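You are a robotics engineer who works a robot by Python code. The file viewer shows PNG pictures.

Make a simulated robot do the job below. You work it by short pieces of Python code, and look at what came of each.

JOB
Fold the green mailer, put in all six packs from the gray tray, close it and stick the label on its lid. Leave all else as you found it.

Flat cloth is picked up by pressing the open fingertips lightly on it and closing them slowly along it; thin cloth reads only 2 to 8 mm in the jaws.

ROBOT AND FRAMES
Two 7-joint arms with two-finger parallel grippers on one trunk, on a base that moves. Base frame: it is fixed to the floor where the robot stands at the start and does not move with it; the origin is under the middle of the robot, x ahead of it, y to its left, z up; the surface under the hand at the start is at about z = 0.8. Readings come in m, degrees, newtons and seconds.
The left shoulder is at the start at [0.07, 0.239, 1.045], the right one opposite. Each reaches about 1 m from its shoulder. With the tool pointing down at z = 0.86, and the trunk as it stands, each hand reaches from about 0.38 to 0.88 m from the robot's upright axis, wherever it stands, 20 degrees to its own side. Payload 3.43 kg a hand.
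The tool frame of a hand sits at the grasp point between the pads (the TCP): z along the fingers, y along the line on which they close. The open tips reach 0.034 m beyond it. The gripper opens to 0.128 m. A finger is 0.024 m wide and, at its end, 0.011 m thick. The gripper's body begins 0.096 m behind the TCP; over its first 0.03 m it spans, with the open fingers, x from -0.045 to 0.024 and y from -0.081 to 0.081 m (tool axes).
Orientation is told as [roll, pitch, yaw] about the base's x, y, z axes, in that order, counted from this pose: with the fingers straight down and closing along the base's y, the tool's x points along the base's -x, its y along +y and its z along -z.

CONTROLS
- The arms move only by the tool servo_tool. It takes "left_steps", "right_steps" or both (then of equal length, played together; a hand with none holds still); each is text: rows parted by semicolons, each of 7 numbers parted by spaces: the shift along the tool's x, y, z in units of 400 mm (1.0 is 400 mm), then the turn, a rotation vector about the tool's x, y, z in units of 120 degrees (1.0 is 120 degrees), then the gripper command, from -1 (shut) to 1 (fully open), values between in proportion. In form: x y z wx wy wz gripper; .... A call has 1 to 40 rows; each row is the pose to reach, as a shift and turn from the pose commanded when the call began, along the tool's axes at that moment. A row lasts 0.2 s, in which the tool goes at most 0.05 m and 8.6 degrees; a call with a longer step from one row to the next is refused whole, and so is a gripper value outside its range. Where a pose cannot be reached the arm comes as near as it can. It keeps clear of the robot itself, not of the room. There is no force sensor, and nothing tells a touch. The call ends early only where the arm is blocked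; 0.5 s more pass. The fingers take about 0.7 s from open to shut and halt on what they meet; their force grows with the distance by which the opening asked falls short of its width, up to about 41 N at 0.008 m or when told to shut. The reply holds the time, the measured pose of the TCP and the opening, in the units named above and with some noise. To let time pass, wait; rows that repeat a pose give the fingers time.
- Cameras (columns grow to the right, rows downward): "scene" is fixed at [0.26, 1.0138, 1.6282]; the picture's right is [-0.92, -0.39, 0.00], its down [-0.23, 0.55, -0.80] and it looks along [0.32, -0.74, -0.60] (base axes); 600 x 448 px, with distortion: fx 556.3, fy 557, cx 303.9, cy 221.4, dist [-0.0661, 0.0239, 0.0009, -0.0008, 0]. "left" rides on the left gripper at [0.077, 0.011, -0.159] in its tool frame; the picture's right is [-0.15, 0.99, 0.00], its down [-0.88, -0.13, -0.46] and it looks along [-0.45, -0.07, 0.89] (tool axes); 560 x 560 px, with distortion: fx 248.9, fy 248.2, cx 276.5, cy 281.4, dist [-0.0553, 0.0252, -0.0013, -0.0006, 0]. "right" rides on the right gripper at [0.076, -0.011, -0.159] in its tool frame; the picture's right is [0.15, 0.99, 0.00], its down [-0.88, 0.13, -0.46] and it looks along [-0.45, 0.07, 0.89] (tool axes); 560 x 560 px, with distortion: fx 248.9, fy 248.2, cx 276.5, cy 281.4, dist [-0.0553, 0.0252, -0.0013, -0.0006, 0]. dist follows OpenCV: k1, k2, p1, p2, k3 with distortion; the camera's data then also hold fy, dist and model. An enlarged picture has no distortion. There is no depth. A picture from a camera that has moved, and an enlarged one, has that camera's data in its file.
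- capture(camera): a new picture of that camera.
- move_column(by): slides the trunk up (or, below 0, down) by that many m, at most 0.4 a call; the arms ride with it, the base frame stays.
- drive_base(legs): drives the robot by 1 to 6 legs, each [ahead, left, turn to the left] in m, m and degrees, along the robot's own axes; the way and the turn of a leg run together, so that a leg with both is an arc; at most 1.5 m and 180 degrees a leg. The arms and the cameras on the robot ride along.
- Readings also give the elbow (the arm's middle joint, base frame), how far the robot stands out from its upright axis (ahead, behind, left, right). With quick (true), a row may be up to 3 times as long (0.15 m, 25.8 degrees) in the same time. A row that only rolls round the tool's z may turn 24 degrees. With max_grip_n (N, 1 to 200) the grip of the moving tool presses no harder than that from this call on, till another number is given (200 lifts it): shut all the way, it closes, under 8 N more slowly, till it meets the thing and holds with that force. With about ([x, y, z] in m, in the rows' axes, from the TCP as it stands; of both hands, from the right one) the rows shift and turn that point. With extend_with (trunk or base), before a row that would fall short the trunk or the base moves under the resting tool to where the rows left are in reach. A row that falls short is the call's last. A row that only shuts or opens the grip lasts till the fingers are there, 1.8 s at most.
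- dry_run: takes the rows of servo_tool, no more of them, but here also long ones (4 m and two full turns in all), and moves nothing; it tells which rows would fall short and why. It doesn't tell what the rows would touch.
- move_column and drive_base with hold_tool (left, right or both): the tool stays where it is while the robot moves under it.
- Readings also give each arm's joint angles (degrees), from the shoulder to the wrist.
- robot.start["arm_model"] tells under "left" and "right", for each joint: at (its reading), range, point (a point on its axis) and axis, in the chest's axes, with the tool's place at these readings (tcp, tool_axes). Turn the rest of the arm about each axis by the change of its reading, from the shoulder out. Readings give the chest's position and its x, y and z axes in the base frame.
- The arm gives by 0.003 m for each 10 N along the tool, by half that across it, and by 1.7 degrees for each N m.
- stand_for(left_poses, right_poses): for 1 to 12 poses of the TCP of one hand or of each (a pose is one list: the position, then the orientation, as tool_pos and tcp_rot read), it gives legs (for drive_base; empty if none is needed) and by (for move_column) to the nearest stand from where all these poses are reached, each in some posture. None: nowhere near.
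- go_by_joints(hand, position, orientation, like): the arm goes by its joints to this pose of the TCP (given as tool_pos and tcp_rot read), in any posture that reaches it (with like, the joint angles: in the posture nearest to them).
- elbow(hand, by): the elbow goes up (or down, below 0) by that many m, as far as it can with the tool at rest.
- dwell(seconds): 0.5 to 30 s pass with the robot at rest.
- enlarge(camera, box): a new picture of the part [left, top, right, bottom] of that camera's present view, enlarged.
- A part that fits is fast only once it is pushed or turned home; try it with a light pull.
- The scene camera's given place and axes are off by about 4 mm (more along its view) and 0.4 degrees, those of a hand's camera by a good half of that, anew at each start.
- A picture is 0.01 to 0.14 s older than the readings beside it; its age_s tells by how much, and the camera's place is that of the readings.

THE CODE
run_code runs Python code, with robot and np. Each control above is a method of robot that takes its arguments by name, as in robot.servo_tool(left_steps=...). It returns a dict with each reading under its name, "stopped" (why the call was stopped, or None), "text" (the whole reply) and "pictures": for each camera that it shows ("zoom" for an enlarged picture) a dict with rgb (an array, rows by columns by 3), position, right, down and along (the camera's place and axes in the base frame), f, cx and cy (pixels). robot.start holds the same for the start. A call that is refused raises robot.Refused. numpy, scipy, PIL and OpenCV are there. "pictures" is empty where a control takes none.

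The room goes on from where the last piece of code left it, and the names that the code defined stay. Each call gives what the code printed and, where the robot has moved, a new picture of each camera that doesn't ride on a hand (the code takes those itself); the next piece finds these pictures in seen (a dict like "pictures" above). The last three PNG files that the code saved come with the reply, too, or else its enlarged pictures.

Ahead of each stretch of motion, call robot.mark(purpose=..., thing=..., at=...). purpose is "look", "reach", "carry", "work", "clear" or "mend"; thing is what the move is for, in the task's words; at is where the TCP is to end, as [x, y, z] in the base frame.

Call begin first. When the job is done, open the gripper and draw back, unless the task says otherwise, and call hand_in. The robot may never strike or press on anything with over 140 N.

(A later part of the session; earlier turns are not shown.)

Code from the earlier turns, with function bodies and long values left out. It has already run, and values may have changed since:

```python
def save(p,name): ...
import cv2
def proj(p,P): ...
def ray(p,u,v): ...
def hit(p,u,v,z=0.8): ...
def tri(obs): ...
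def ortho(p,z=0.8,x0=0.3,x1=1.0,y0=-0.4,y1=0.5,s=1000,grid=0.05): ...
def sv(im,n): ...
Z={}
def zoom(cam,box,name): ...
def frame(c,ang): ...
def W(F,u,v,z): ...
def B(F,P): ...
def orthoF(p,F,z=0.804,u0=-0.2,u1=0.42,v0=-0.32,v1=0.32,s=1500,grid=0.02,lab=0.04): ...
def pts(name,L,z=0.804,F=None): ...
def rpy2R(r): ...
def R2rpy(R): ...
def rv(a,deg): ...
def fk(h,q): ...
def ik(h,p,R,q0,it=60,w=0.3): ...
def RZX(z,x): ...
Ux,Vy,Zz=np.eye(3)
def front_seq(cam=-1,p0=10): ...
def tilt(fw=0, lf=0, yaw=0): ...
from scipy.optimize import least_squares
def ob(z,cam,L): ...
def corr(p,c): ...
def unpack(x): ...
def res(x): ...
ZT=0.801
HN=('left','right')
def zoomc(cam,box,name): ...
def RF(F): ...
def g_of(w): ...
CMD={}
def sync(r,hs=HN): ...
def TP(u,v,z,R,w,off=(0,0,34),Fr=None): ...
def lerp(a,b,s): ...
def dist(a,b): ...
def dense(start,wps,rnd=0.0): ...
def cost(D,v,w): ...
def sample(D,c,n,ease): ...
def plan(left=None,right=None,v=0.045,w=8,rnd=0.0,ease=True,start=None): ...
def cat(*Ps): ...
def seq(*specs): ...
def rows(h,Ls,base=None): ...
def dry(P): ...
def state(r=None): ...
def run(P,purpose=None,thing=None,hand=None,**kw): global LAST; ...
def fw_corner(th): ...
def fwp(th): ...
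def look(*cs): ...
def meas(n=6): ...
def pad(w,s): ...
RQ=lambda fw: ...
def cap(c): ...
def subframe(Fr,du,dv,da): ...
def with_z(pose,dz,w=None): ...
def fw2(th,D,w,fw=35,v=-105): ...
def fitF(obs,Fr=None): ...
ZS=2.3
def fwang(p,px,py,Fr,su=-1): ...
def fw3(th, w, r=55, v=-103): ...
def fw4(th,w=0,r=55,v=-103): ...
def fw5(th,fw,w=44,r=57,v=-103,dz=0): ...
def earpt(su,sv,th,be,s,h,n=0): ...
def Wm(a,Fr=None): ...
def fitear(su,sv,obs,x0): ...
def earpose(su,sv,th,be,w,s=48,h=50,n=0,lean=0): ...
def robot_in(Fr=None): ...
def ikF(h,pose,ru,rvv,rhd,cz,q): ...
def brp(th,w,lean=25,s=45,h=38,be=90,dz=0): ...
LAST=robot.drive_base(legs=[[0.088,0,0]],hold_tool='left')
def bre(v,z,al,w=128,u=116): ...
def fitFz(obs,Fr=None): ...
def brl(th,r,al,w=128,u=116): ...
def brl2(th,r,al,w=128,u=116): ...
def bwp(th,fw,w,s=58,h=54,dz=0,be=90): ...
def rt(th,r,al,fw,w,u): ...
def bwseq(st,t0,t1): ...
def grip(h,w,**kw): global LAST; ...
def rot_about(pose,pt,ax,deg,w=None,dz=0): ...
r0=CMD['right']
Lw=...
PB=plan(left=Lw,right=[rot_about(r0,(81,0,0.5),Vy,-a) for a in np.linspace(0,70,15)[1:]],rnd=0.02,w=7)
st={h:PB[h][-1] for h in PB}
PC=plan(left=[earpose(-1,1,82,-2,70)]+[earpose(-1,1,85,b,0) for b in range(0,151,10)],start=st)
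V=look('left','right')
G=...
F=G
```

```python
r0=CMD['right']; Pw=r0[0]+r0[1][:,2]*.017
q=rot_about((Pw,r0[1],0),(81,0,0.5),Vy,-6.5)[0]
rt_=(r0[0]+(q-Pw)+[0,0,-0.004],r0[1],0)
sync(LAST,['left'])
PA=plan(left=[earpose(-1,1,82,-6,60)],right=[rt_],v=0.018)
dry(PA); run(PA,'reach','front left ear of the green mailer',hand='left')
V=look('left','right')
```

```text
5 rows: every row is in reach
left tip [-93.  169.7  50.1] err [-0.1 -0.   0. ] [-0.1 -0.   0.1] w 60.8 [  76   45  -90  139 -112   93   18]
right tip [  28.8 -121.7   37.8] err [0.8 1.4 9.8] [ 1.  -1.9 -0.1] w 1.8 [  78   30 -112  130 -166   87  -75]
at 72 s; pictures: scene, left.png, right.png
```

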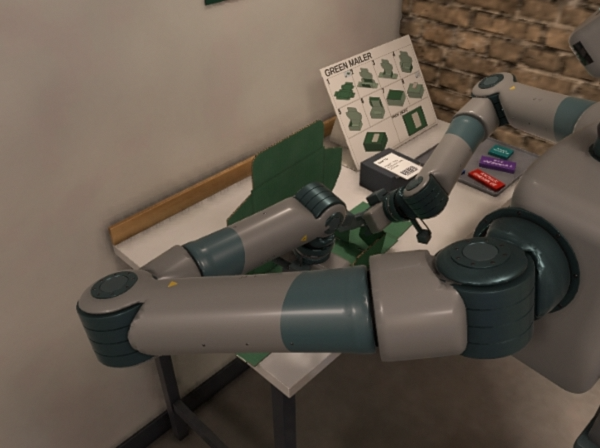

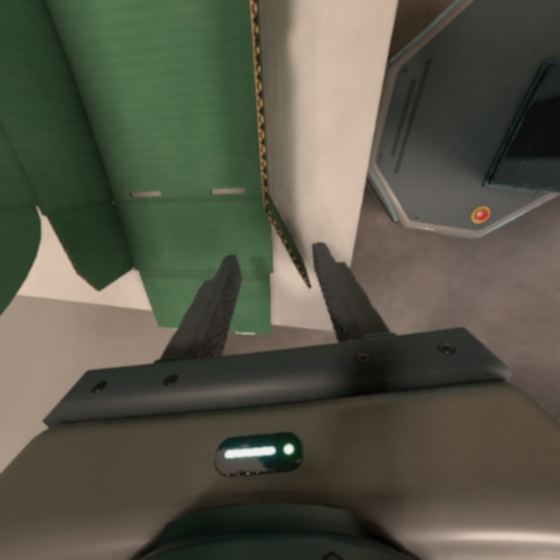

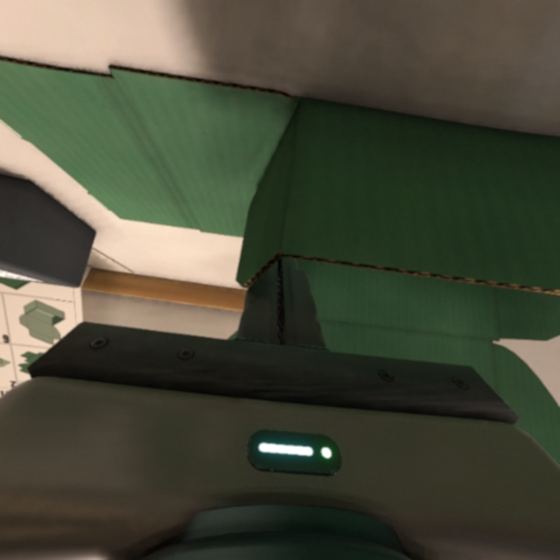

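```python
G=fitF([(V['left'],(-59.6,119,ZS),245,191),(V['left'],(-26.6,119,ZS),213,192),(V['left'],(26.6,119,ZS),160,194),(V['left'],(59.6,119,ZS),131,195),(V['left'],(-82.6,204.3,ZS),273,273),(V['left'],(-75.6,285.7,ZS),270,333),(V['right'],(-82.6,-204.3,ZS),110,67)])
F=G
fitear(1,1,[(V['left'],0,77,37,205),(V['left'],77.5,60,99,291),(V['left'],52.6,72.7,75,272),(V['right'],77.5,60,558,322),(V['right'],0,77,495,339)][:3],[90,0])
fitear(-1,1,[(V['left'],0,76,266,205),(V['left'],77.5,60,309,287)],[82,-25])
zoomc('scene',[335,190,415,260],'z2');
```

```text
shift [ 1.  -0.5 -0.1] res [-0.6  0.6 -1.7  0.6  1.1  0.4  0.9  0.5 -0.3  0.4  0.2 -0.4 -1.   0.3]
[84.  6.] [-0.1  9.8  0.2  0.  -0.2  1.4]
[ 80.7 -24.9] [0.1 4.5 0.5 1. ]
at 72 s; pictures: z2.png
```

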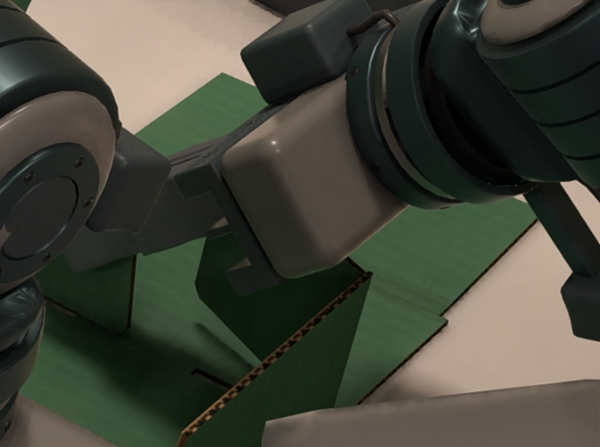

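```python
fitear(1,-1,[(Z['z2'],77.5,7,130,328),(Z['z2'],73.5,3.2,122,333)],[88,90])
fitear(-1,-1,[(Z['z2'],77.5,7,197,287),(Z['z2'],0,76,369,273)],[82,76])
print(B(F,hit(Z['z2'],447,318,ZT+.002))*1e3)
s=least_squares(lambda x:np.concatenate([proj(V['left'],Wm(earpt(1,1,x[0],0,s_,h_)[0]))[0]-[a,b] for s_,h_,a,b in [(-4,78,37,205),(77.5,60,99,291),(52.6,72.7,75,272)]]),[88]);print(s.x,s.fun)
```

```text
[91.4 90.9] [ 0.6  0.8 -0.7 -0.9]
[81.8 73. ] [-1.  -2.5 -4.   4. ]
[ -81.4998 -205.8891  803.    ]
[88.1063] [ 1.6239  4.8549 -2.5233  0.0067 -0.0963  1.5398]
at 72 s; pictures: none, as the robot has not moved
```

```python
robot.mark(purpose='work',thing='front left ear of the green mailer',at=list(np.round(earpose(-1,1,82,85,44)[0],3)))
run(plan(right=[with_z(CMD['right'],3)],ease=False))
grip('left',0,max_grip_n=15)
PB=plan(left=[earpose(-1,1,np.interp(b,[-6,30],[82,86]),b,0,s=49) for b in range(2,155,8)]+[earpose(-1,1,86,155,0,s=49)],w=8.3)
dry(PB); run(PB)
V=look('left')
PB=seq(dict(left=[earpose(-1,1,np.interp(b,[90,150],[83,86]),b,0) for b in range(146,101,-8)]+[earpose(-1,1,83,92,14),earpose(-1,1,82,85,44)],w=8.3))
run(PB,'clear','front left ear of the green mailer',max_grip_n=200)
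zoomc('left',[170,120,390,340],'z');
```

```text
left tip [-94.1 169.9  50. ] err [ 0.2 -0.1 -0.1] [-0.1 -0.1  0.1] w 60.8 [  76   45  -90  139 -112   93   18]
right tip [  28.  -121.1   37.8] err [0.7 1.4 6.8] [ 1.  -1.9 -0.1] w 1.8 [  78   30 -112  130 -166   87  -75]
left tip [-93.6 169.3  49.8] err [ 0.7 -0.7 -0.3] [-0.2 -0.2  0.2] w 1.5 [  76   45  -89  140 -112   93   19]
right tip [  28.  -121.9   38.8] err [0.8 0.6 7.8] [ 1.  -1.8 -0.1] w 1.8 [  78   30 -112  130 -165   88  -75]
21 rows: every row is in reach
left tip [-63.4  78.4  52.3] err [ 0.8  0.7 -0.3] [0.1 0.6 0.3] w 2.1 [  87   31 -100  125 -102   83 -141]
right tip [  28.  -121.6   37.5] err [0.7 0.9 6.5] [ 1.  -1.8 -0.1] w 1.8 [  78   30 -112  130 -166   87  -74]
left tip [-40.4 124.7  56.7] err [ 0.3 -1.6 -0.7] [0.2 0.2 0.2] w 43.9 [  83   38  -95  128 -108   88  -76]
right tip [  27.9 -121.8   37.5] err [0.7 0.8 6.5] [ 0.9 -1.8 -0.2] w 1.8 [  79   30 -112  130 -166   87  -74]
at 84 s; pictures: scene, left.png, z.png
```

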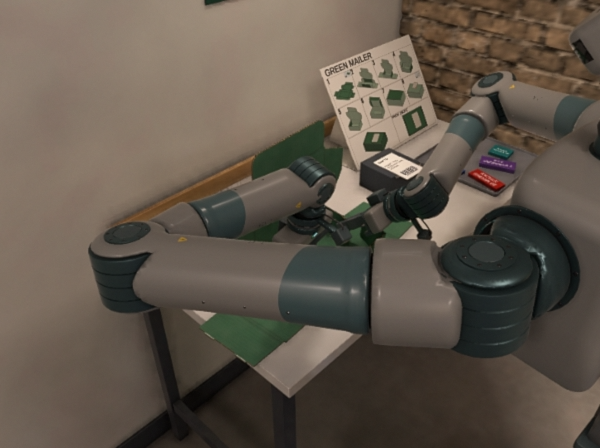

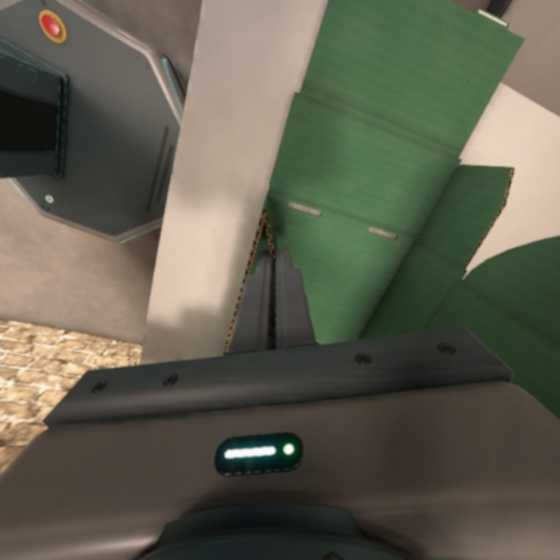

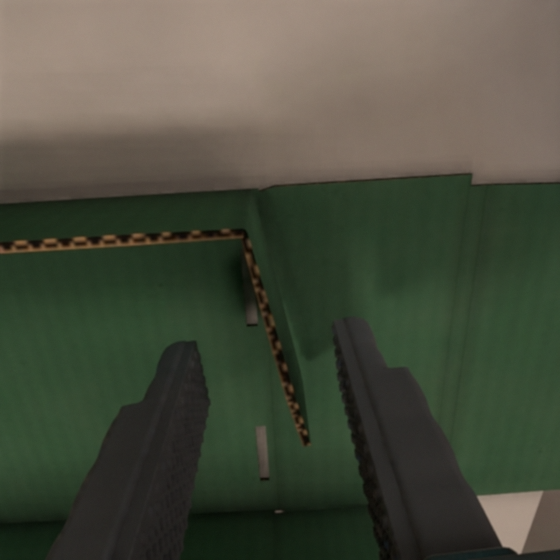

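```python
fitear(-1,1,[(Z['z'],0,76,246,234),(Z['z'],77.5,60,308,444)],[82,78])
G=fitF([(Z['z'],(-26.6,119,ZS),252,325),(Z['z'],(26.6,119,ZS),261,426),(Z['z'],(59.6,119,ZS),265,479),(Z['z'],(-82.6,204.3,ZS),471,173)])
def boxpts(x,y,z,st=6):
    g=[np.linspace(a,b,max(2,int(abs(b-a)/st)+1)) for a,b in (x,y,z)];P=np.stack(np.meshgrid(*g,indexing='ij'),-1)
    m=np.zeros(P.shape[:3],bool);m[[0,-1]]=1;m[:,[0,-1]]=1;m[:,:,[0,-1]]=1;return P[m]
_s=np.random.RandomState(0).randn(400,3);_s/=np.linalg.norm(_s,axis=1)[:,None]
_c=np.array([[45*np.cos(a),45*np.sin(a),z] for a in np.linspace(0,6.28,30) for z in (-160,-175,-190,-205)])
def handpts(h,pose,fingers=True):
    w=pose[2]*500;cy=11 if h=='left' else -11
    L=dict(body=boxpts((-24,24),(-81,81),(-160,-96),9),block=boxpts((-65,-24),(-30,30),(-175,-110),9),wrist=np.vstack([_c,_s*62+[0,0,-236]]),cam=boxpts((62,110),(cy-24,cy+24),(-201,-153),9))
    if fingers: L['fing']=np.vstack([boxpts((-12,12),(s*w,s*(w+t)),z,5) for s in (1,-1) for t,z in ((11,(0,34)),(17,(-96,0)))])
    return {k:((pose[0]+P@pose[1].T/1e3-F['c']-[0,0,ZT])@RF(F))*1e3 for k,P in L.items()}
from scipy.spatial import cKDTree
from matplotlib.path import Path
def polypts(poly,st=3):
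    poly=np.array(poly,float);g=np.stack(np.meshgrid(np.arange(poly[:,0].min(),poly[:,0].max()+st,st),np.arange(poly[:,1].min(),poly[:,1].max()+st,st)),-1).reshape(-1,2)
    e=np.vstack([np.linspace(a,b,30) for a,b in zip(poly,np.roll(poly,-1,0))]);return np.vstack([g[Path(poly).contains_points(g)],e])
LIDP=polypts([(115,0),(135,8),(160,32),(183,66),(183,127),(115,152),(110,159),(110,227),(-110,227),(-110,159),(-115,152),(-183,127),(-183,66),(-160,32),(-135,8),(-115,0)])
def lidpts(lean): a=np.radians(lean); return np.c_[81+LIDP[:,1]*np.sin(a),LIDP[:,0],79+LIDP[:,1]*np.cos(a)]
def clear(h,Ls,obs,fingers=True):
    T={k:cKDTree(P) for k,P in obs.items()};best={}
    for i,p in enumerate(Ls):
        for part,Q in handpts(h,p,fingers).items():
            for k,t in T.items():
                d=t.query(Q)[0].min()
                if k not in best or d<best[k][0]: best[k]=(round(float(d),1),part,i)
    print(h,best)
def allpts(h): return np.vstack(list(handpts(h,CMD[h]).values()))
def earcloud(su,sv,th,be): return np.array([earpt(su,sv,th,be,s,h)[0] for s,h in polypts([(0,3),(77.5,3),(77.5,60),(52.6,72.7),(0,76)])])
def push(p,n,R,w=0):
    """closed fingertip touching the face at p whose outward normal is n"""
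    sup=max(-(R@np.array([a*12,b*11,0]))@n for a in (1,-1) for b in (1,-1)); return TP(*(p+n*(sup+1.5)),R,w)
def ble(b):
    p,es,eh,en=earpt(1,1,90,b,50,38)
    return push(p,-en,tilt(np.interp(b,[0,30,90,150],[0,2,12,20]),np.interp(b,[0,35,90,150],[-42,-40,-25,-12])))
PA=plan(left=[TP(5,135,75,tilt(3,-12),20),TP(55,212,85,tilt(0,-38),0),TP(104,212,70,tilt(0,-42),0),TP(102,176,39,tilt(0,-42),0)],rnd=0.025)
st=dict(CMD);st['left']=PA['left'][-1]
PB=plan(left=[ble(b) for b in range(0,151,6)],start=st,v=0.016,w=5)
OB=dict(lid0=lidpts(0),lid8=lidpts(8),R=allpts('right'),FLE=earcloud(-1,1,82,78))
clear('left',PA['left'],dict(OB,BLE=earcloud(1,1,90,0)));clear('left',PB['left'],OB); dry(cat(PA,PB))
```

```text
[83.5 78.2] [-2.2  0.4 -0.5 -2.1]
shift [1.8 0.2 0.2] res [ 0.7 -0.6  0.3 -1.1  0.9 -1.6 -1.5  1.8]
Traceback (most recent call last):
  File "code64", line 15, in <module>
    from matplotlib.path import Path
ModuleNotFoundError: No module named 'matplotlib'
at 84 s; pictures: none, as the robot has not moved
```

```python
def polypts(poly,st=3):
    poly=np.array(poly,float);g=np.stack(np.meshgrid(np.arange(poly[:,0].min(),poly[:,0].max()+st,st),np.arange(poly[:,1].min(),poly[:,1].max()+st,st)),-1).reshape(-1,2)
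    e=np.vstack([np.linspace(a,b,30) for a,b in zip(poly,np.roll(poly,-1,0))]);c=poly.astype('f4')
    return np.vstack([g[[cv2.pointPolygonTest(c,(float(a),float(b)),False)>=0 for a,b in g]],e])
LIDP=polypts([(115,0),(135,8),(160,32),(183,66),(183,127),(115,152),(110,159),(110,227),(-110,227),(-110,159),(-115,152),(-183,127),(-183,66),(-160,32),(-135,8),(-115,0)])
def lidpts(lean): a=np.radians(lean); return np.c_[81+LIDP[:,1]*np.sin(a),LIDP[:,0],79+LIDP[:,1]*np.cos(a)]
def clear(h,Ls,obs,fingers=True):
    T={k:cKDTree(P) for k,P in obs.items()};best={}
    for i,p in enumerate(Ls):
        for part,Q in handpts(h,p,fingers).items():
            for k,t in T.items():
                d=t.query(Q)[0].min()
                if k not in best or d<best[k][0]: best[k]=(round(float(d),1),part,i)
    print(h,best)
def allpts(h): return np.vstack(list(handpts(h,CMD[h]).values()))
def earcloud(su,sv,th,be): return np.array([earpt(su,sv,th,be,s,h)[0] for s,h in polypts([(0,3),(77.5,3),(77.5,60),(52.6,72.7),(0,76)])])
def push(p,n,R,w=0):
    sup=max(-(R@np.array([a*12,b*11,0]))@n for a in (1,-1) for b in (1,-1)); return TP(*(p+n*(sup+1.5)),R,w)
def ble(b):
    p,es,eh,en=earpt(1,1,90,b,50,38)
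    return push(p,-en,tilt(np.interp(b,[0,30,90,150],[0,2,12,20]),np.interp(b,[0,35,90,150],[-42,-40,-25,-12])))
F=subframe(F,1,0,0)
PA=plan(left=[TP(5,135,75,tilt(3,-12),20),TP(55,212,85,tilt(0,-38),0),TP(104,212,70,tilt(0,-42),0),TP(102,176,39,tilt(0,-42),0)],rnd=0.025)
st=dict(CMD);st['left']=PA['left'][-1]
PB=plan(left=[ble(b) for b in range(0,151,6)],start=st,v=0.016,w=5)
OB=dict(lid0=lidpts(0),lid8=lidpts(8),R=allpts('right'),FLE=earcloud(-1,1,82,78))
clear('left',PA['left'],dict(OB,BLE=earcloud(1,1,90,0)));clear('left',PB['left'],OB); dry(cat(PA,PB))
```

```text
left {'lid0': (16.6, 'block', 1), 'lid8': (19.8, 'body', 7), 'R': (116.6, 'body', 0), 'FLE': (8.3, 'fing', 0), 'BLE': (9.0, 'fing', 7)}
left {'lid0': (8.4, 'body', 2), 'lid8': (14.6, 'body', 1), 'R': (82.3, 'body', 10), 'FLE': (20.1, 'fing', 7)}
19 rows: every row is in reach
at 84 s; pictures: scene
```

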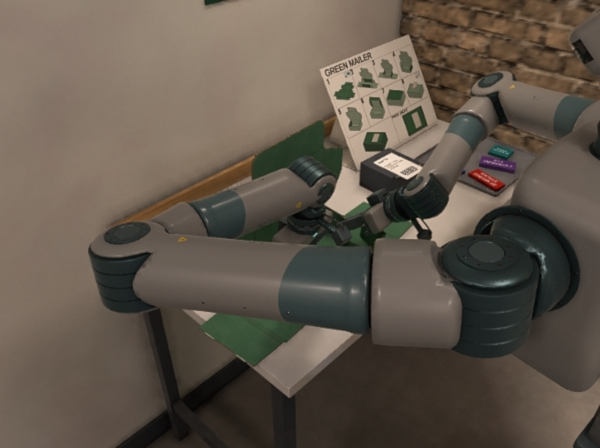

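```python
PA=plan(left=[TP(-10,130,82,tilt(5,-8),44),TP(55,212,88,tilt(0,-38),0),TP(104,212,70,tilt(0,-44),0),TP(102,176,39,tilt(0,-44),0)],rnd=0.025)
run(PA,'reach','back left ear of the green mailer')
def ble(b):
    p,es,eh,en=earpt(1,1,90,b,50,38)
    return push(p,-en,tilt(np.interp(b,[0,30,90,150],[0,3,12,20]),np.interp(b,[0,40,90,150],[-44,-43,-27,-12])))
PB=plan(left=[ble(b) for b in range(0,151,6)],v=0.016,w=5)
run(PB,'work','back left ear of the green mailer')
V=look('left','right'); zoomc('left',[170,120,390,340],'z');
```

```text
left tip [101.5 175.5  36.8] err [-0.4 -0.5 -2.2] [-0.   0.5  0.1] w 0.3 [  65   56  -79   93  -66   53 -151]
right tip [  26.6 -121.7   37.4] err [0.4 0.9 6.5] [ 0.9 -1.7 -0.3] w 1.8 [  78   30 -112  130 -166   87  -74]
left tip [41.3 87.3 38.6] err [-0.4  0.4 -0.7] [0.1 0.4 0.1] w 0.3 [  78   40  -94  123 -124   75  -82]
right tip [  24.5 -121.2   38. ] err [-1.6  1.3  7.2] [ 0.9 -1.5 -0.2] w 1.8 [  79   30 -112  130 -165   87  -74]
at 89 s; pictures: scene, left.png, right.png, z.png
```

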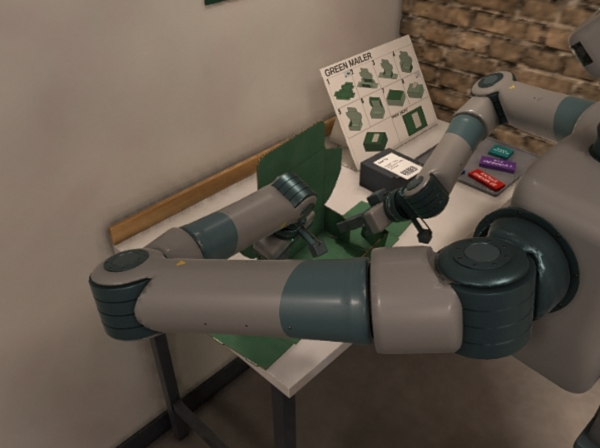

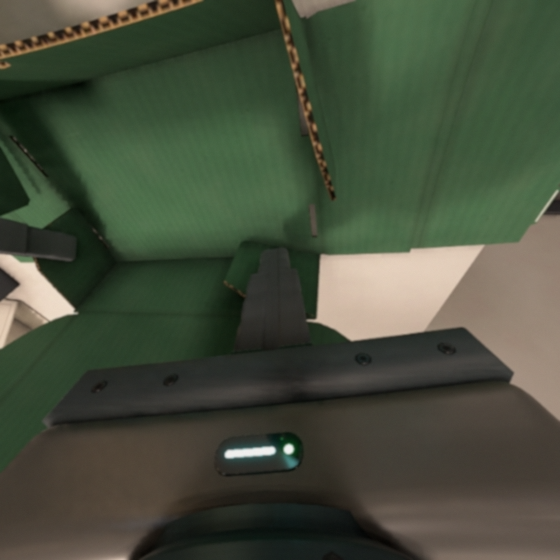

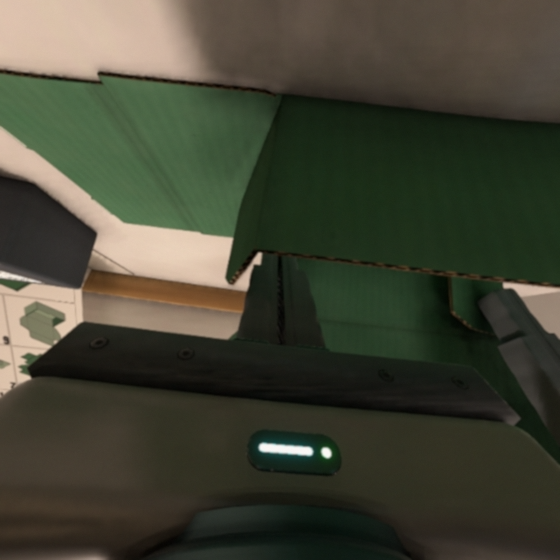

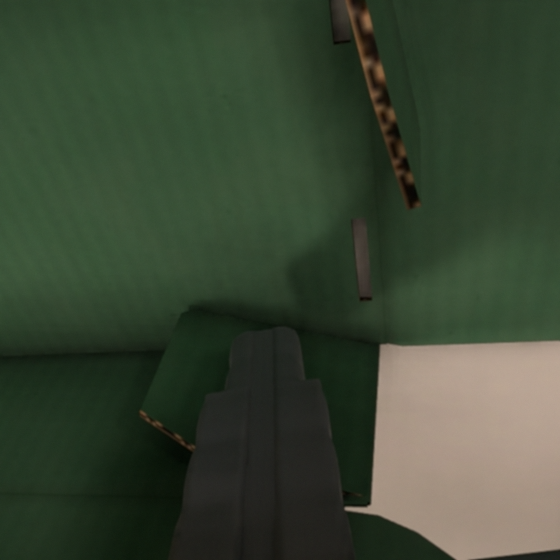

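```python
G=fitF([(Z['z'],(-26.6,119,ZS),341,43),(Z['z'],(26.6,119,ZS),359,219),(Z['z'],(59.6,119,ZS),366,299),(V['left'],(82.6,204.3,ZS),409,252),(V['left'],(75.6,285.7,ZS),519,242),(V['right'],(-82.6,-204.3,ZS),99,73),(V['left'],(-59.6,-119,ZS),12,137),(V['left'],(-26.6,-119,ZS),47,176)])
F=G
fitear(1,1,[(Z['z'],77.5,60,141,413),(Z['z'],77.5,7,181,316),(V['right'],77.5,60,451,312),(Z['z'],0,77,369,504)],[90,150])
state()
```

```text
shift [-8.7 -4.8  2.6] res [ 2.3 -0.6 -0.5 -0.6 -0.6 -0.6  0.  -0.3 -3.8 -0.2 -1.2  2.4  0.3 -1.6  0.9 -0.3]
[ 89.8 162.5] [ 0.9  1.6 -0.1 -2.2 -1.1 -0.  -1.1 -1.7]
left tip [54.1 89.8 38.6] err [-0.4  0.5 -0.7] [0.1 0.3 0.1] w 0.3 [  78   40  -94  123 -124   75  -82]
right tip [  28.  -117.8   38. ] err [-1.5  1.4  7.2] [ 0.9 -1.6 -0.2] w 1.8 [  79   30 -112  130 -165   87  -74]
at 89 s; pictures: none, as the robot has not moved
```

```python
for px in [(487,244),(428,328)]: print(np.round(B(F,hit(V['left'],*px,0.800))*1e3,1))
L1,LR,L2=77.5,6.7,75.5
def chain(p1,pr,r,n=0):
    """(v,z) of the point r along the inner panel, n off its outer face side; for the left side"""
    a,b,c=np.radians([p1,p1+pr/2,p1+pr]);d=lambda t:np.array([np.cos(t),np.sin(t)])
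    return np.array([126,0.5])+L1*d(a)+LR*d(b)+r*d(c)+n*np.array([np.sin(c),-np.cos(c)])
def back(w,sv): return (0,-sv*(w/2+11),34)
def sidep(sv,p1,pr,w=70,D=22,u=0,fw=6):
    ps=p1+pr;tl=np.interp(ps,[70,130,176],[38,20,0]);t=np.radians(tl)
    if ps<52: v,z=chain(p1,pr,L2,1.5)+D*np.array([-np.sin(t),-np.cos(t)])
    else: v,z=chain(p1,pr,L2-D+np.interp(ps,[150,176],[0,6]),1.5)
    return TP(u,sv*v,z,tilt(fw,-sv*tl),w,back(w,sv))
TAB=[(0,0),(5,6),(10,12),(15,17),(20,22),(25,27),(30,30),(37,33),(45,36),(52,39),(60,42),(68,46),(75,50),(82,55),(88,61),(90,70),(90,78),(90,86)]
print([np.round(chain(a,b,53)) for a,b in TAB])
PA=plan(left=[ble(b) for b in range(156,83,-12)]+[TP(35,185,60,tilt(8,-32),10),TP(10,270,50,tilt(6,-36),60,back(60,1)),TP(0,305,5,tilt(6,-38),70,back(70,1)),TP(0,288,-22,tilt(6,-38),70,back(70,1)),TP(0,273,-22,tilt(6,-38),70,back(70,1))],rnd=0.012,v=0.035)
st=dict(CMD);st['left']=PA['left'][-1]
PB=plan(left=[sidep(1,a,b) for a,b in TAB],start=st,v=0.018,w=5)
OB=dict(lid0=lidpts(0),R=allpts('right'),FLE=earcloud(-1,1,82,78))
clear('left',PA['left'],OB);clear('left',PB['left'],OB); dry(cat(PA,PB))
print([np.round((B(F,p[0]+p[1]@np.array(back(p[2]*1e3,1))/1e3)-[0,0,ZT])*1e3) for p in PA['left']])
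```

```text
[ 79.5 267.9 800. ]
[216.  252.9 800. ]
[array([263.,   0.]), array([262.,  18.]), array([258.,  36.]), array([252.,  51.]), array([244.,  66.]), array([234.,  79.]), array([224.,  90.]), array([210., 102.]), array([192., 114.]), array([175., 121.]), array([155., 126.]), array([133., 127.]), array([114., 125.]), array([ 96., 120.]), array([ 80., 111.]), array([ 72., 102.]), array([70., 94.]), array([69., 87.])]
left {'lid0': (17.4, 'block', 2), 'R': (95.2, 'body', 0), 'FLE': (22.0, 'fing', 1)}
left {'lid0': (31.4, 'block', 17), 'R': (86.5, 'body', 19), 'FLE': (16.8, 'fing', 19)}
32 rows: every row is in reach
[array([33., 90., 42.]), array([ 29., 112.,  44.]), array([ 33., 137.,  48.]), array([ 35., 165.,  64.]), array([ 30., 192.,  64.]), array([ 23., 219.,  59.]), array([ 16., 245.,  54.]), array([ 10., 271.,  47.]), array([  4., 291.,  23.]), array([  0., 299.,  -4.]), array([  0., 282., -22.]), array([  0., 273., -22.])]
at 89 s; pictures: scene
```

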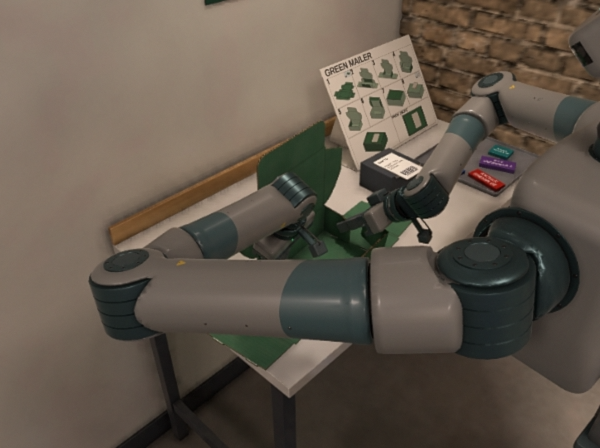

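```python
PA=plan(left=[ble(b) for b in range(156,83,-12)]+[TP(35,185,60,tilt(8,-32),10),TP(18,270,52,tilt(6,-36),60,back(60,1)),TP(14,303,10,tilt(6,-38),70,back(70,1)),TP(14,293,-13,tilt(6,-38),70,back(70,1))],rnd=0.012,v=0.035)
run(PA,'reach','left side wall of the green mailer')
V=look('left'); zoomc('left',[110,130,330,350],'z')
sv(orthoF(V['left'],F,0.802,u0=-0.12,u1=0.14,v0=0.08,v1=0.34,s=3000,grid=0.01,lab=0.02),'a.png')
```

```text
left tip [ 13.  329.2 -43.1] err [-1.  -0.1 -1.7] [0.  0.2 0.3] w 70.3 [  59   78  -91  108  -70   36 -157]
right tip [  28.  -117.8   38. ] err [-1.5  1.4  7.2] [ 0.9 -1.6 -0.2] w 1.8 [  79   30 -112  130 -165   87  -74]
at 92 s; pictures: scene, left.png, z.png, a.png
```

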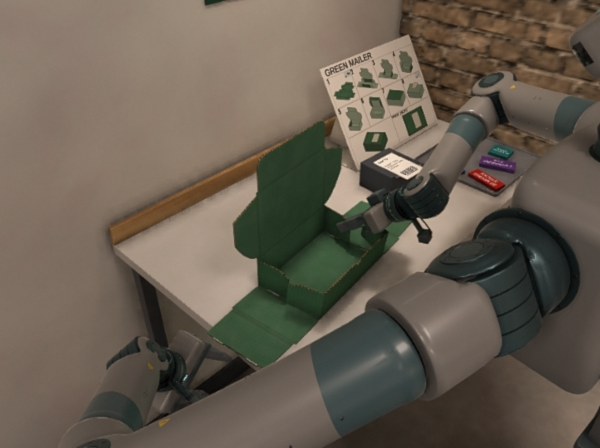

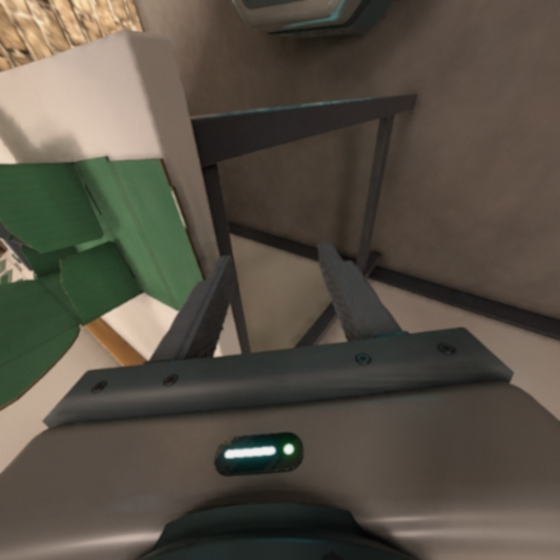

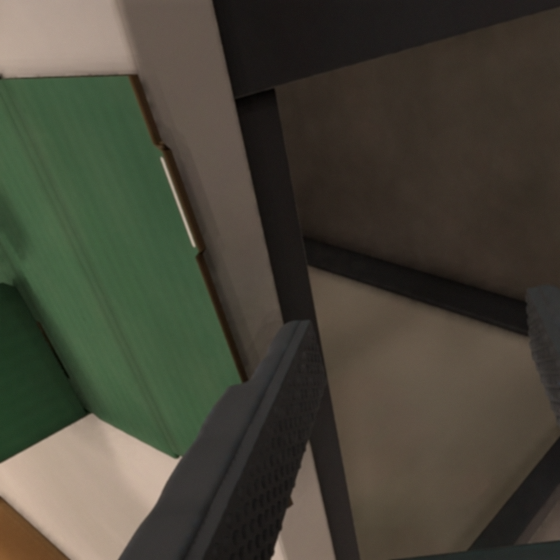

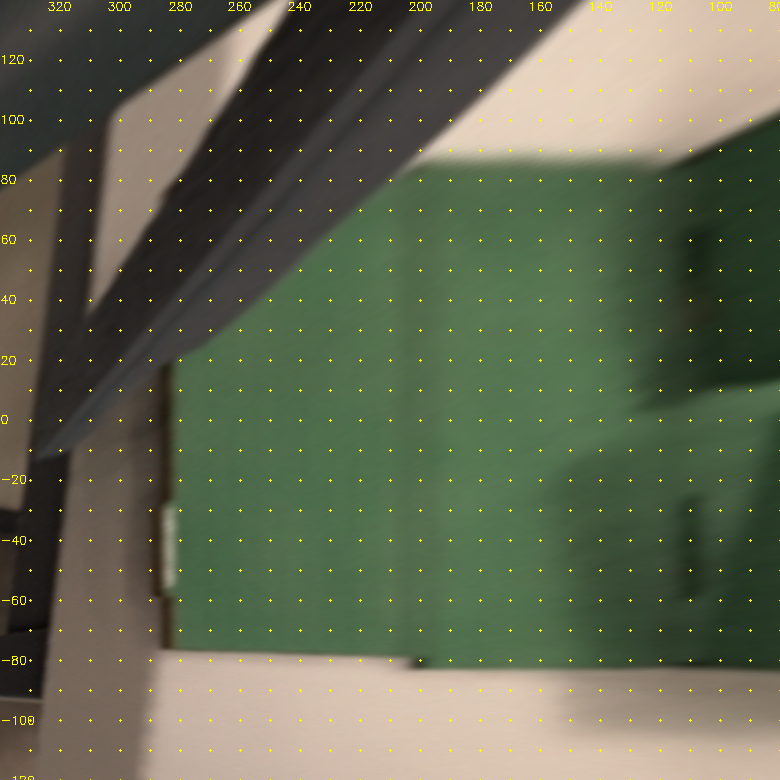

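```python
zoomc('scene',[200,255,330,375],'z2'); zoomc('left',[0,130,180,310],'z3'); zoomc('scene',[290,185,420,305],'z4');
```

```text
at 92 s; pictures: z2.png, z3.png, z4.png
```

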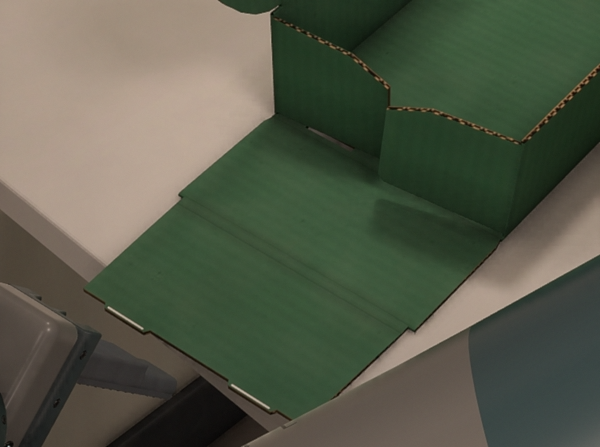

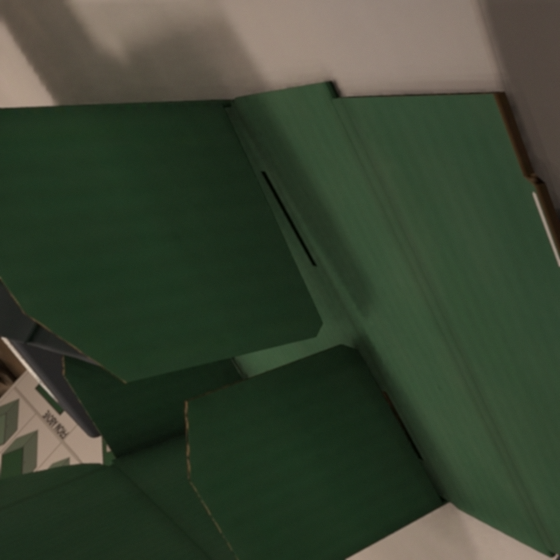

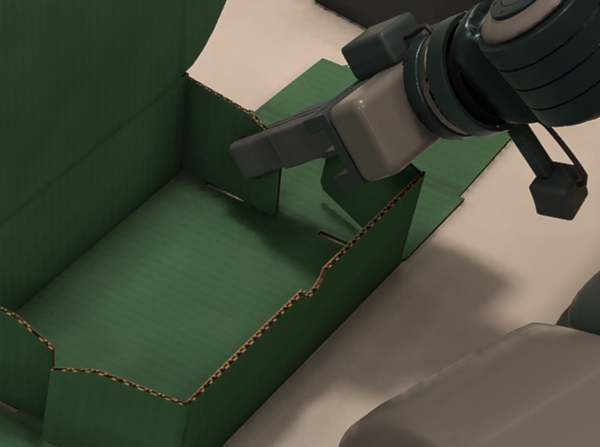

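```python
def T3(*obs):
    X,e=tri(list(obs)); return np.round((B(F,X)-[0,0,ZT])*1e3,1),np.round(np.abs(e).max(),1)
z2,z3=Z['z2'],Z['z3']
print('sidetop F',T3((z2,416,329),(z3,329,82)))
print('sidetop B',T3((z2,179,195),(z3,551,556)))
print('base FL',T3((z2,501,237),(z3,230,101)))
print('base BL',T3((z2,274,115),(z3,449,502)))
print('FLE tip top',T3((z2,389,107),(z3,126,382)))
print('BLE tip top',T3((z2,390,87),(z3,186,403)))
print('tab F end',T3((z2,229,383),(Z['z'],195,248)), T3((z2,273,413),(Z['z'],162,157)))
print([np.round(B(F,hit(z2,*px,0.803))*1e3,1) for px in [(84,290),(0,180),(100,262)]])
print([np.round(B(F,hit(Z['z4'],*px,0.803))*1e3,1) for px in [(402,260),(463,197),(323,59),(321,231),(206,184)]])
```

```text
sidetop F (array([-83.2, 203.2,   1.2]), np.float64(2.0))
sidetop B (array([ 79.9, 208.2,   4.2]), np.float64(1.7))
base FL (array([-82.1, 125.9,   3.6]), np.float64(0.9))
base BL (array([ 80.4, 126.9,   3.7]), np.float64(1.6))
FLE tip top (array([-15.5, 138.4,  72.1]), np.float64(2.6))
BLE tip top (array([  2.6, 115.3,  60.1]), np.float64(3.2))
tab F end (array([-31.1, 290.1,   4.2]), np.float64(1.1)) (array([-57.9, 288.8,   2.2]), np.float64(8.0))
[array([ 73.1, 288.4, 803. ]), array([169.5, 258.3, 803. ]), array([ 80.5, 269. , 803. ])]
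[array([ -81.6, -126.8,  803. ]), array([ -80.8, -205.3,  803. ]), array([  76.1, -285.3,  803. ]), array([ -26. , -120.9,  803. ]), array([  59.9, -117.2,  803. ])]
at 92 s; pictures: none, as the robot has not moved
```

```python
sync(LAST,['left'])
def sidep(sv,p1,pr,w=70,D=11,u=14,fw=6,dv=-1.2,tl=None):
    ps=p1+pr;tl=np.interp(ps,[70,130,176],[38,20,0]) if tl is None else tl;t=np.radians(tl)
    if ps<52: v,z=chain(p1,pr,L2,1.5)+D*np.array([-np.sin(t),-np.cos(t)])
    else: v,z=chain(p1,pr,L2-D,1.5)
    return TP(u,sv*(v+dv),z,tilt(fw,-sv*tl),w,back(w,sv))
TAB=[(0,0),(1,6),(2,12),(3.5,18),(5,24),(7,30),(9,36),(12,41),(15,45),(20,47),(25,48),(32,49),(40,50)]
PB=seq(dict(left=[TP(14,277.7,-13,tilt(6,-38),70,back(70,1))],v=0.008),dict(left=[sidep(1,a,b,D=np.interp(a+b,[30,90],[11,16])) for a,b in TAB],v=0.012,w=5))
run(PB,'work','left side wall of the green mailer')
V=look('left'); zoomc('scene',[190,225,340,375],'z2');
```

```text
left tip [ 13.4 228.3  92.8] err [-0.6  0.8  1.3] [ 0.  -0.1 -0. ] w 69.9 [  78   72  -88  124  -90   53 -118]
right tip [  28.  -117.8   38. ] err [-1.5  1.4  7.2] [ 0.9 -1.6 -0.2] w 1.8 [  79   30 -112  130 -165   87  -74]
at 96 s; pictures: scene, left.png, z2.png
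```

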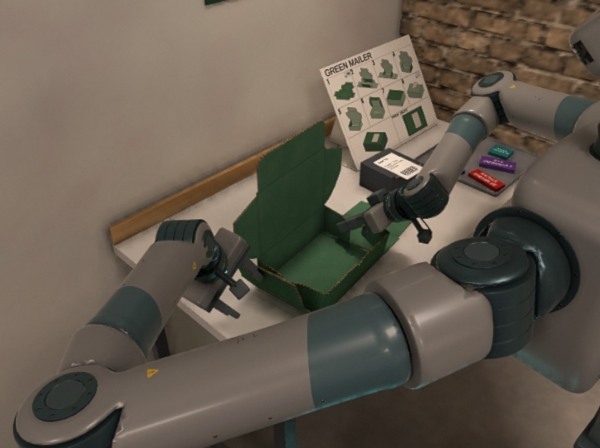

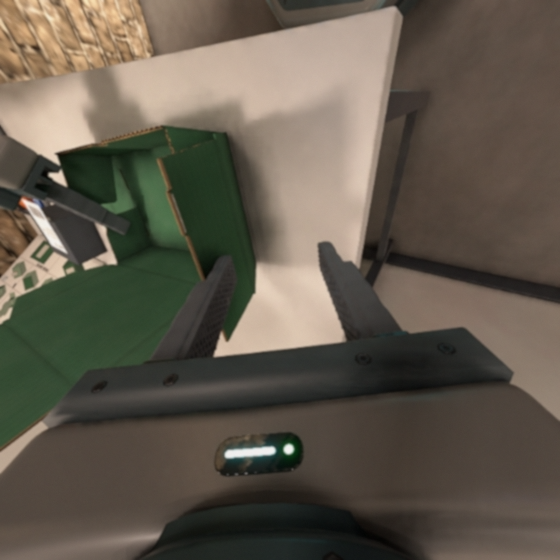

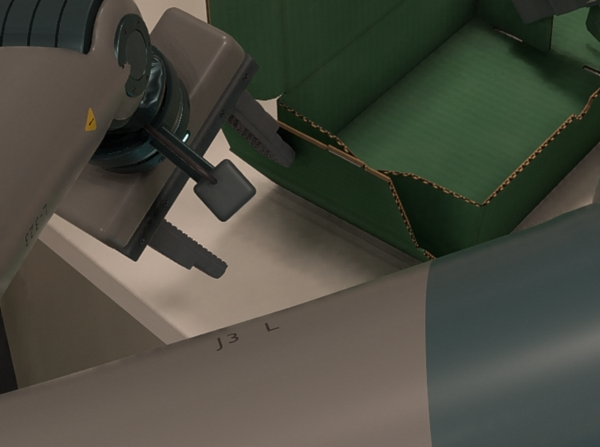

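```python
zoomc('left',[130,110,290,330],'z'); zoomc('scene',[300,190,420,310],'z4');
```

```text
at 96 s; pictures: z.png, z4.png
```

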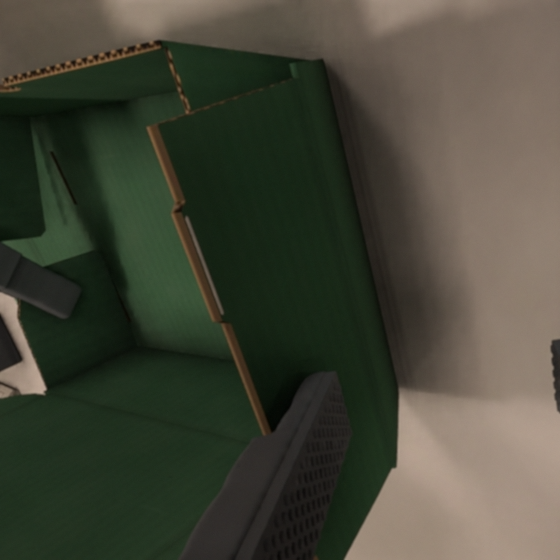

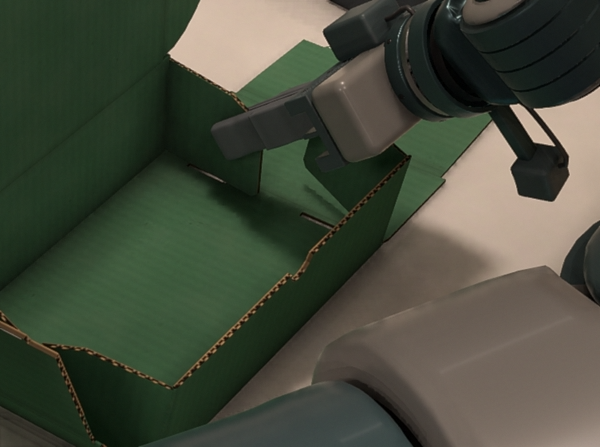

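```python
z,z2,z4=Z['z'],Z['z2'],Z['z4']
print('inner tip F',T3((z,151,128),(z2,389,179)),T3((z,151,128),(z4,56,355)))
print('tab F start',T3((z,177,210),(z2,364,166)))
print('FW top L',T3((z,163,43),(z2,482,205)),T3((z,163,43),(z4,175,386)))
print('sidetop B',T3((z,396,467),(z2,222,121)))
print([np.round(B(F,hit(z4,*px,0.803))*1e3,1) for px in [(385,240),(444,179),(303,40),(302,213),(187,164)]])
print(np.round((B(F,CMD['left'][0]+CMD['left'][1]@np.array(back(70,1))/1e3)-[0,0,ZT])*1e3))
print(np.round(B(F,hit(z,400,388,0.803))*1e3,1),np.round(B(F,hit(z,324,61,0.803))*1e3,1))
```

```text
inner tip F (array([-77.5, 196.6, 145.8]), np.float64(0.7)) (array([-77.6, 197.6, 146.4]), np.float64(1.0))
tab F start (array([-60.1, 198.8, 148.5]), np.float64(0.9))
FW top L (array([-97. , 124.5,  79.2]), np.float64(0.8)) (array([-96.9, 123.2,  78.5]), np.float64(1.5))
sidetop B (array([ 265. ,   -5.4, -127.6]), np.float64(3.6))
[array([ -81.7, -128.4,  803. ]), array([ -80.9, -204.5,  803. ]), array([  77.3, -285.1,  803. ]), array([ -26.1, -120.1,  803. ]), array([  61.1, -118.1,  803. ])]
[ 14. 188. 116.]
[ 80.  130.2 803. ] [-83.5 127.6 803. ]
at 96 s; pictures: none, as the robot has not moved
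```

```python
TAB=[(62,13),(68,15),(75,18),(82,22),(88,28),(90,36),(90,45),(90,55),(90,65),(90,75),(90,85)]
PB=plan(left=[sidep(1,a,b,D=np.interp(a+b,[75,120,175],[27,20,15]),dv=0,u=np.interp(a+b,[75,140],[14,2]),tl=np.interp(a+b,[75,130,175],[31,18,0])) for a,b in TAB],v=0.016,w=5)
clear('left',PB['left'],dict(lid0=lidpts(0),R=allpts('right')))
run(PB,'work','left side wall of the green mailer')
V=look('left'); zoomc('scene',[220,215,370,345],'z2'); zoomc('left',[150,120,390,360],'z');
```

```text
left {'lid0': (29.4, 'block', 9), 'R': (87.7, 'body', 11)}
left tip [  1.5 106.9  92. ] err [-0.5 -0.6  2.3] [0.2 0.  0.1] w 69.9 [  88   35  -95  121 -100   87  -82]
right tip [  28.1 -117.8   38.2] err [-1.3  1.4  7.6] [ 0.9 -1.2 -0.1] w 1.8 [  78   30 -112  130 -165   87  -74]
at 99 s; pictures: scene, left.png, z2.png, z.png
```

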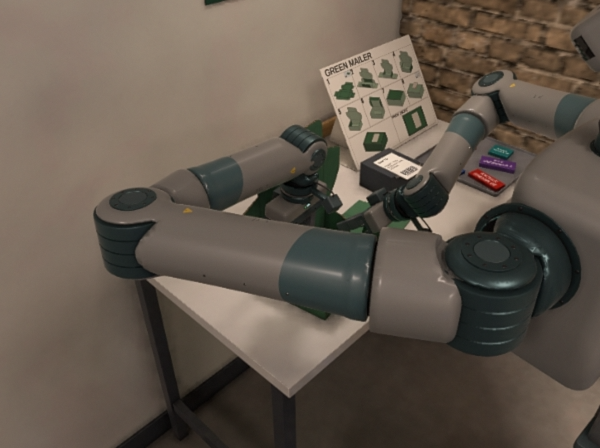

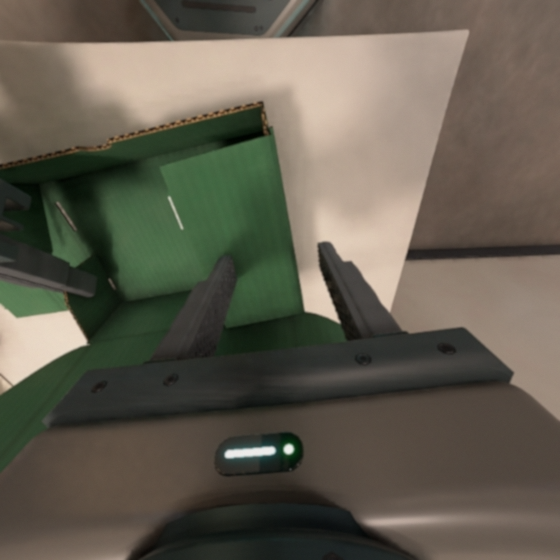

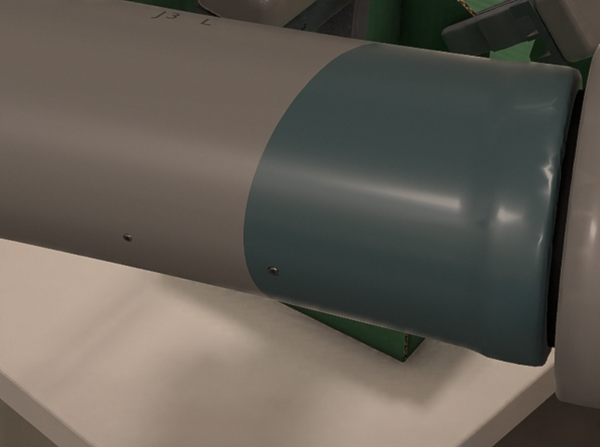

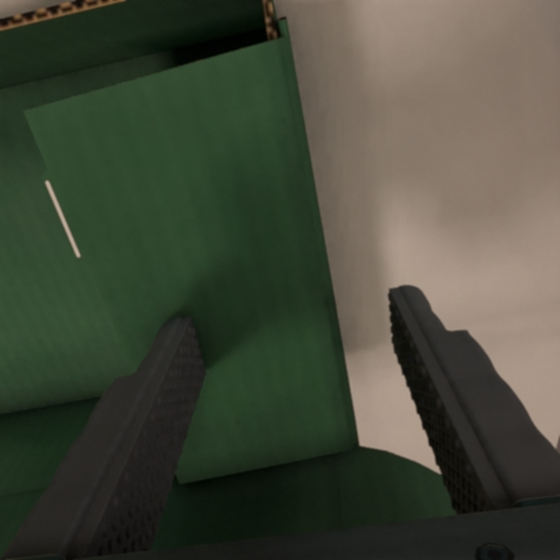

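```python
z=Z['z']
def H(p,px,py,zz): return np.round(B(F,hit(p,px,py,ZT+zz/1e3))[:2]*1e3,1)
print('ridge F',H(z,286,19,79),'ridge B',H(z,359,447,79),'FW top L',H(V['left'],263,103,77))
for zz in (85,90,95): print(zz,'tip F',H(z,25,110,zz),'tip B',H(z,180,483,zz))
print('right slots',H(V['left'],56,202,2),H(V['left'],77,231,2))
```

```text
ridge F [-92.8 119.8] ridge B [ 76.  127.4] FW top L [-107.5  115.6]
85 tip F [-81.1  36.4] tip B [78.6 43.7]
90 tip F [-81.5  38.5] tip B [74.1 45.6]
95 tip F [-81.9  40.6] tip B [69.6 47.5]
right slots [ -58.7 -125.6] [ -24.1 -122.3]
at 99 s; pictures: none, as the robot has not moved
```

```python
F=subframe(F,-5,-3.5,2.4)
def rollp(sv,pr,r=50,u=0,fw=6,wmin=0):
    v,z=chain(90,pr,r,1.5);vo=np.interp(pr,[85,100,115,128],[145,140,131,127.5]);w=max(vo-v,wmin)
    return TP(u,sv*(v+vo)/2,z,tilt(fw),w)
PB=plan(left=[rollp(1,b,r=np.interp(b,[90,180],[50,46]),u=np.interp(b,[90,130],[8,3])) for b in range(95,181,5)],v=0.007,w=3)
clear('left',PB['left'],dict(lid0=lidpts(0),R=allpts('right')));print(len(PB['left']))
run(PB,'work','left side wall of the green mailer',max_grip_n=200)
V=look('left','right'); zoomc('left',[170,90,390,350],'z');
```

```text
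left {'lid0': (22.3, 'block', 0), 'R': (60.6, 'body', 6)}
11
left tip [  4.8 107.2  59.6] err [  1.3 -13.8  27.5] [-2.9 -0.8  0.4] w 38.6 [  84   37  -96  122 -106   83  -79]
right tip [  29.6 -117.7   38.2] err [-0.1 -1.   7.4] [ 1.  -1.5  0.3] w 1.8 [  79   30 -114  129 -165   86  -74]
at 103 s; pictures: scene, left.png, right.png, z.png
```

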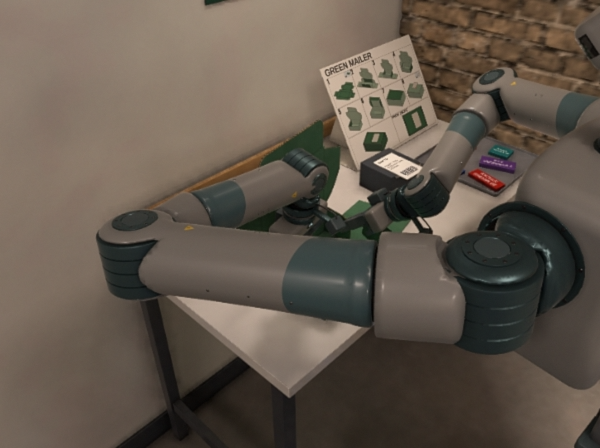

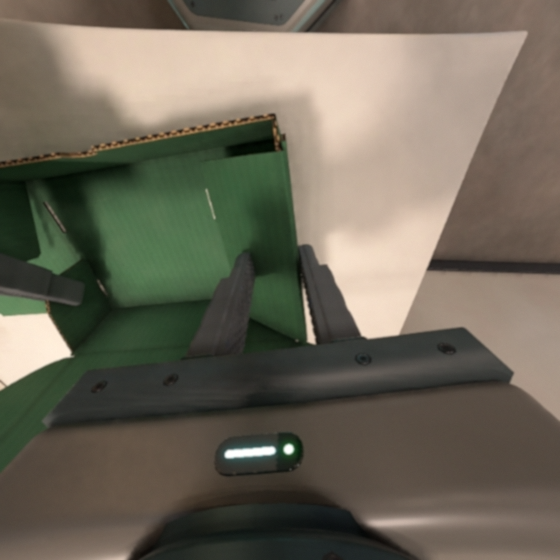

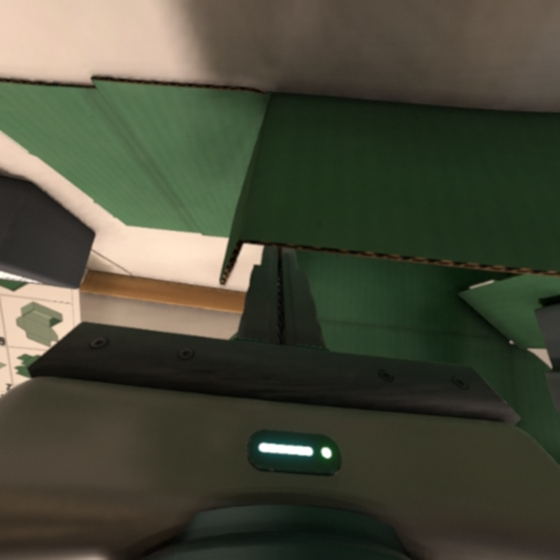

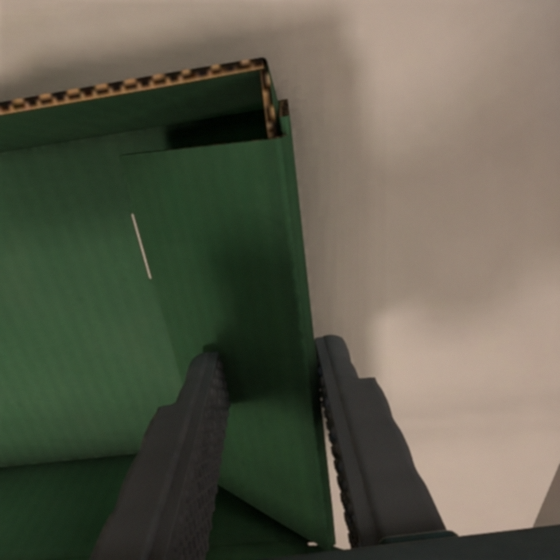

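```python
Z['blk']=Z['z']; Vb=V
run(plan(left=[TP(4,108,60,tilt(6),38)],v=0.012),'mend','left side wall of the green mailer')
V=look('left'); zoomc('left',[220,95,330,205],'z'); zoomc('right',[430,230,560,400],'z2'); V['right']=cap('right')
print('FW top L',H(Z['blk'],265,65,77),'ridge F',H(Z['blk'],286,103,78),'ridge B',H(Z['blk'],333,540,78))
print(T3((Vb['right'],460,293),(Z['blk'],172,452)))
```

```text
left tip [  4.7 108.9  60.9] err [0.6 0.9 0.9] [-0.1 -0.2 -0. ] w 38.8 [  85   34  -96  121 -104   86  -79]
right tip [  27.9 -116.4   36.7] err [-1.7  0.6  6. ] [ 0.8 -1.4 -0.2] w 1.8 [  79   30 -113  130 -165   87  -73]
FW top L [-95.7 124.3] ridge F [-86.5 128.7] ridge B [ 83.5 128.5]
(array([53.5, 54.7, 43. ]), np.float64(2.5))
at 104 s; pictures: scene, left.png, z.png, z2.png
```

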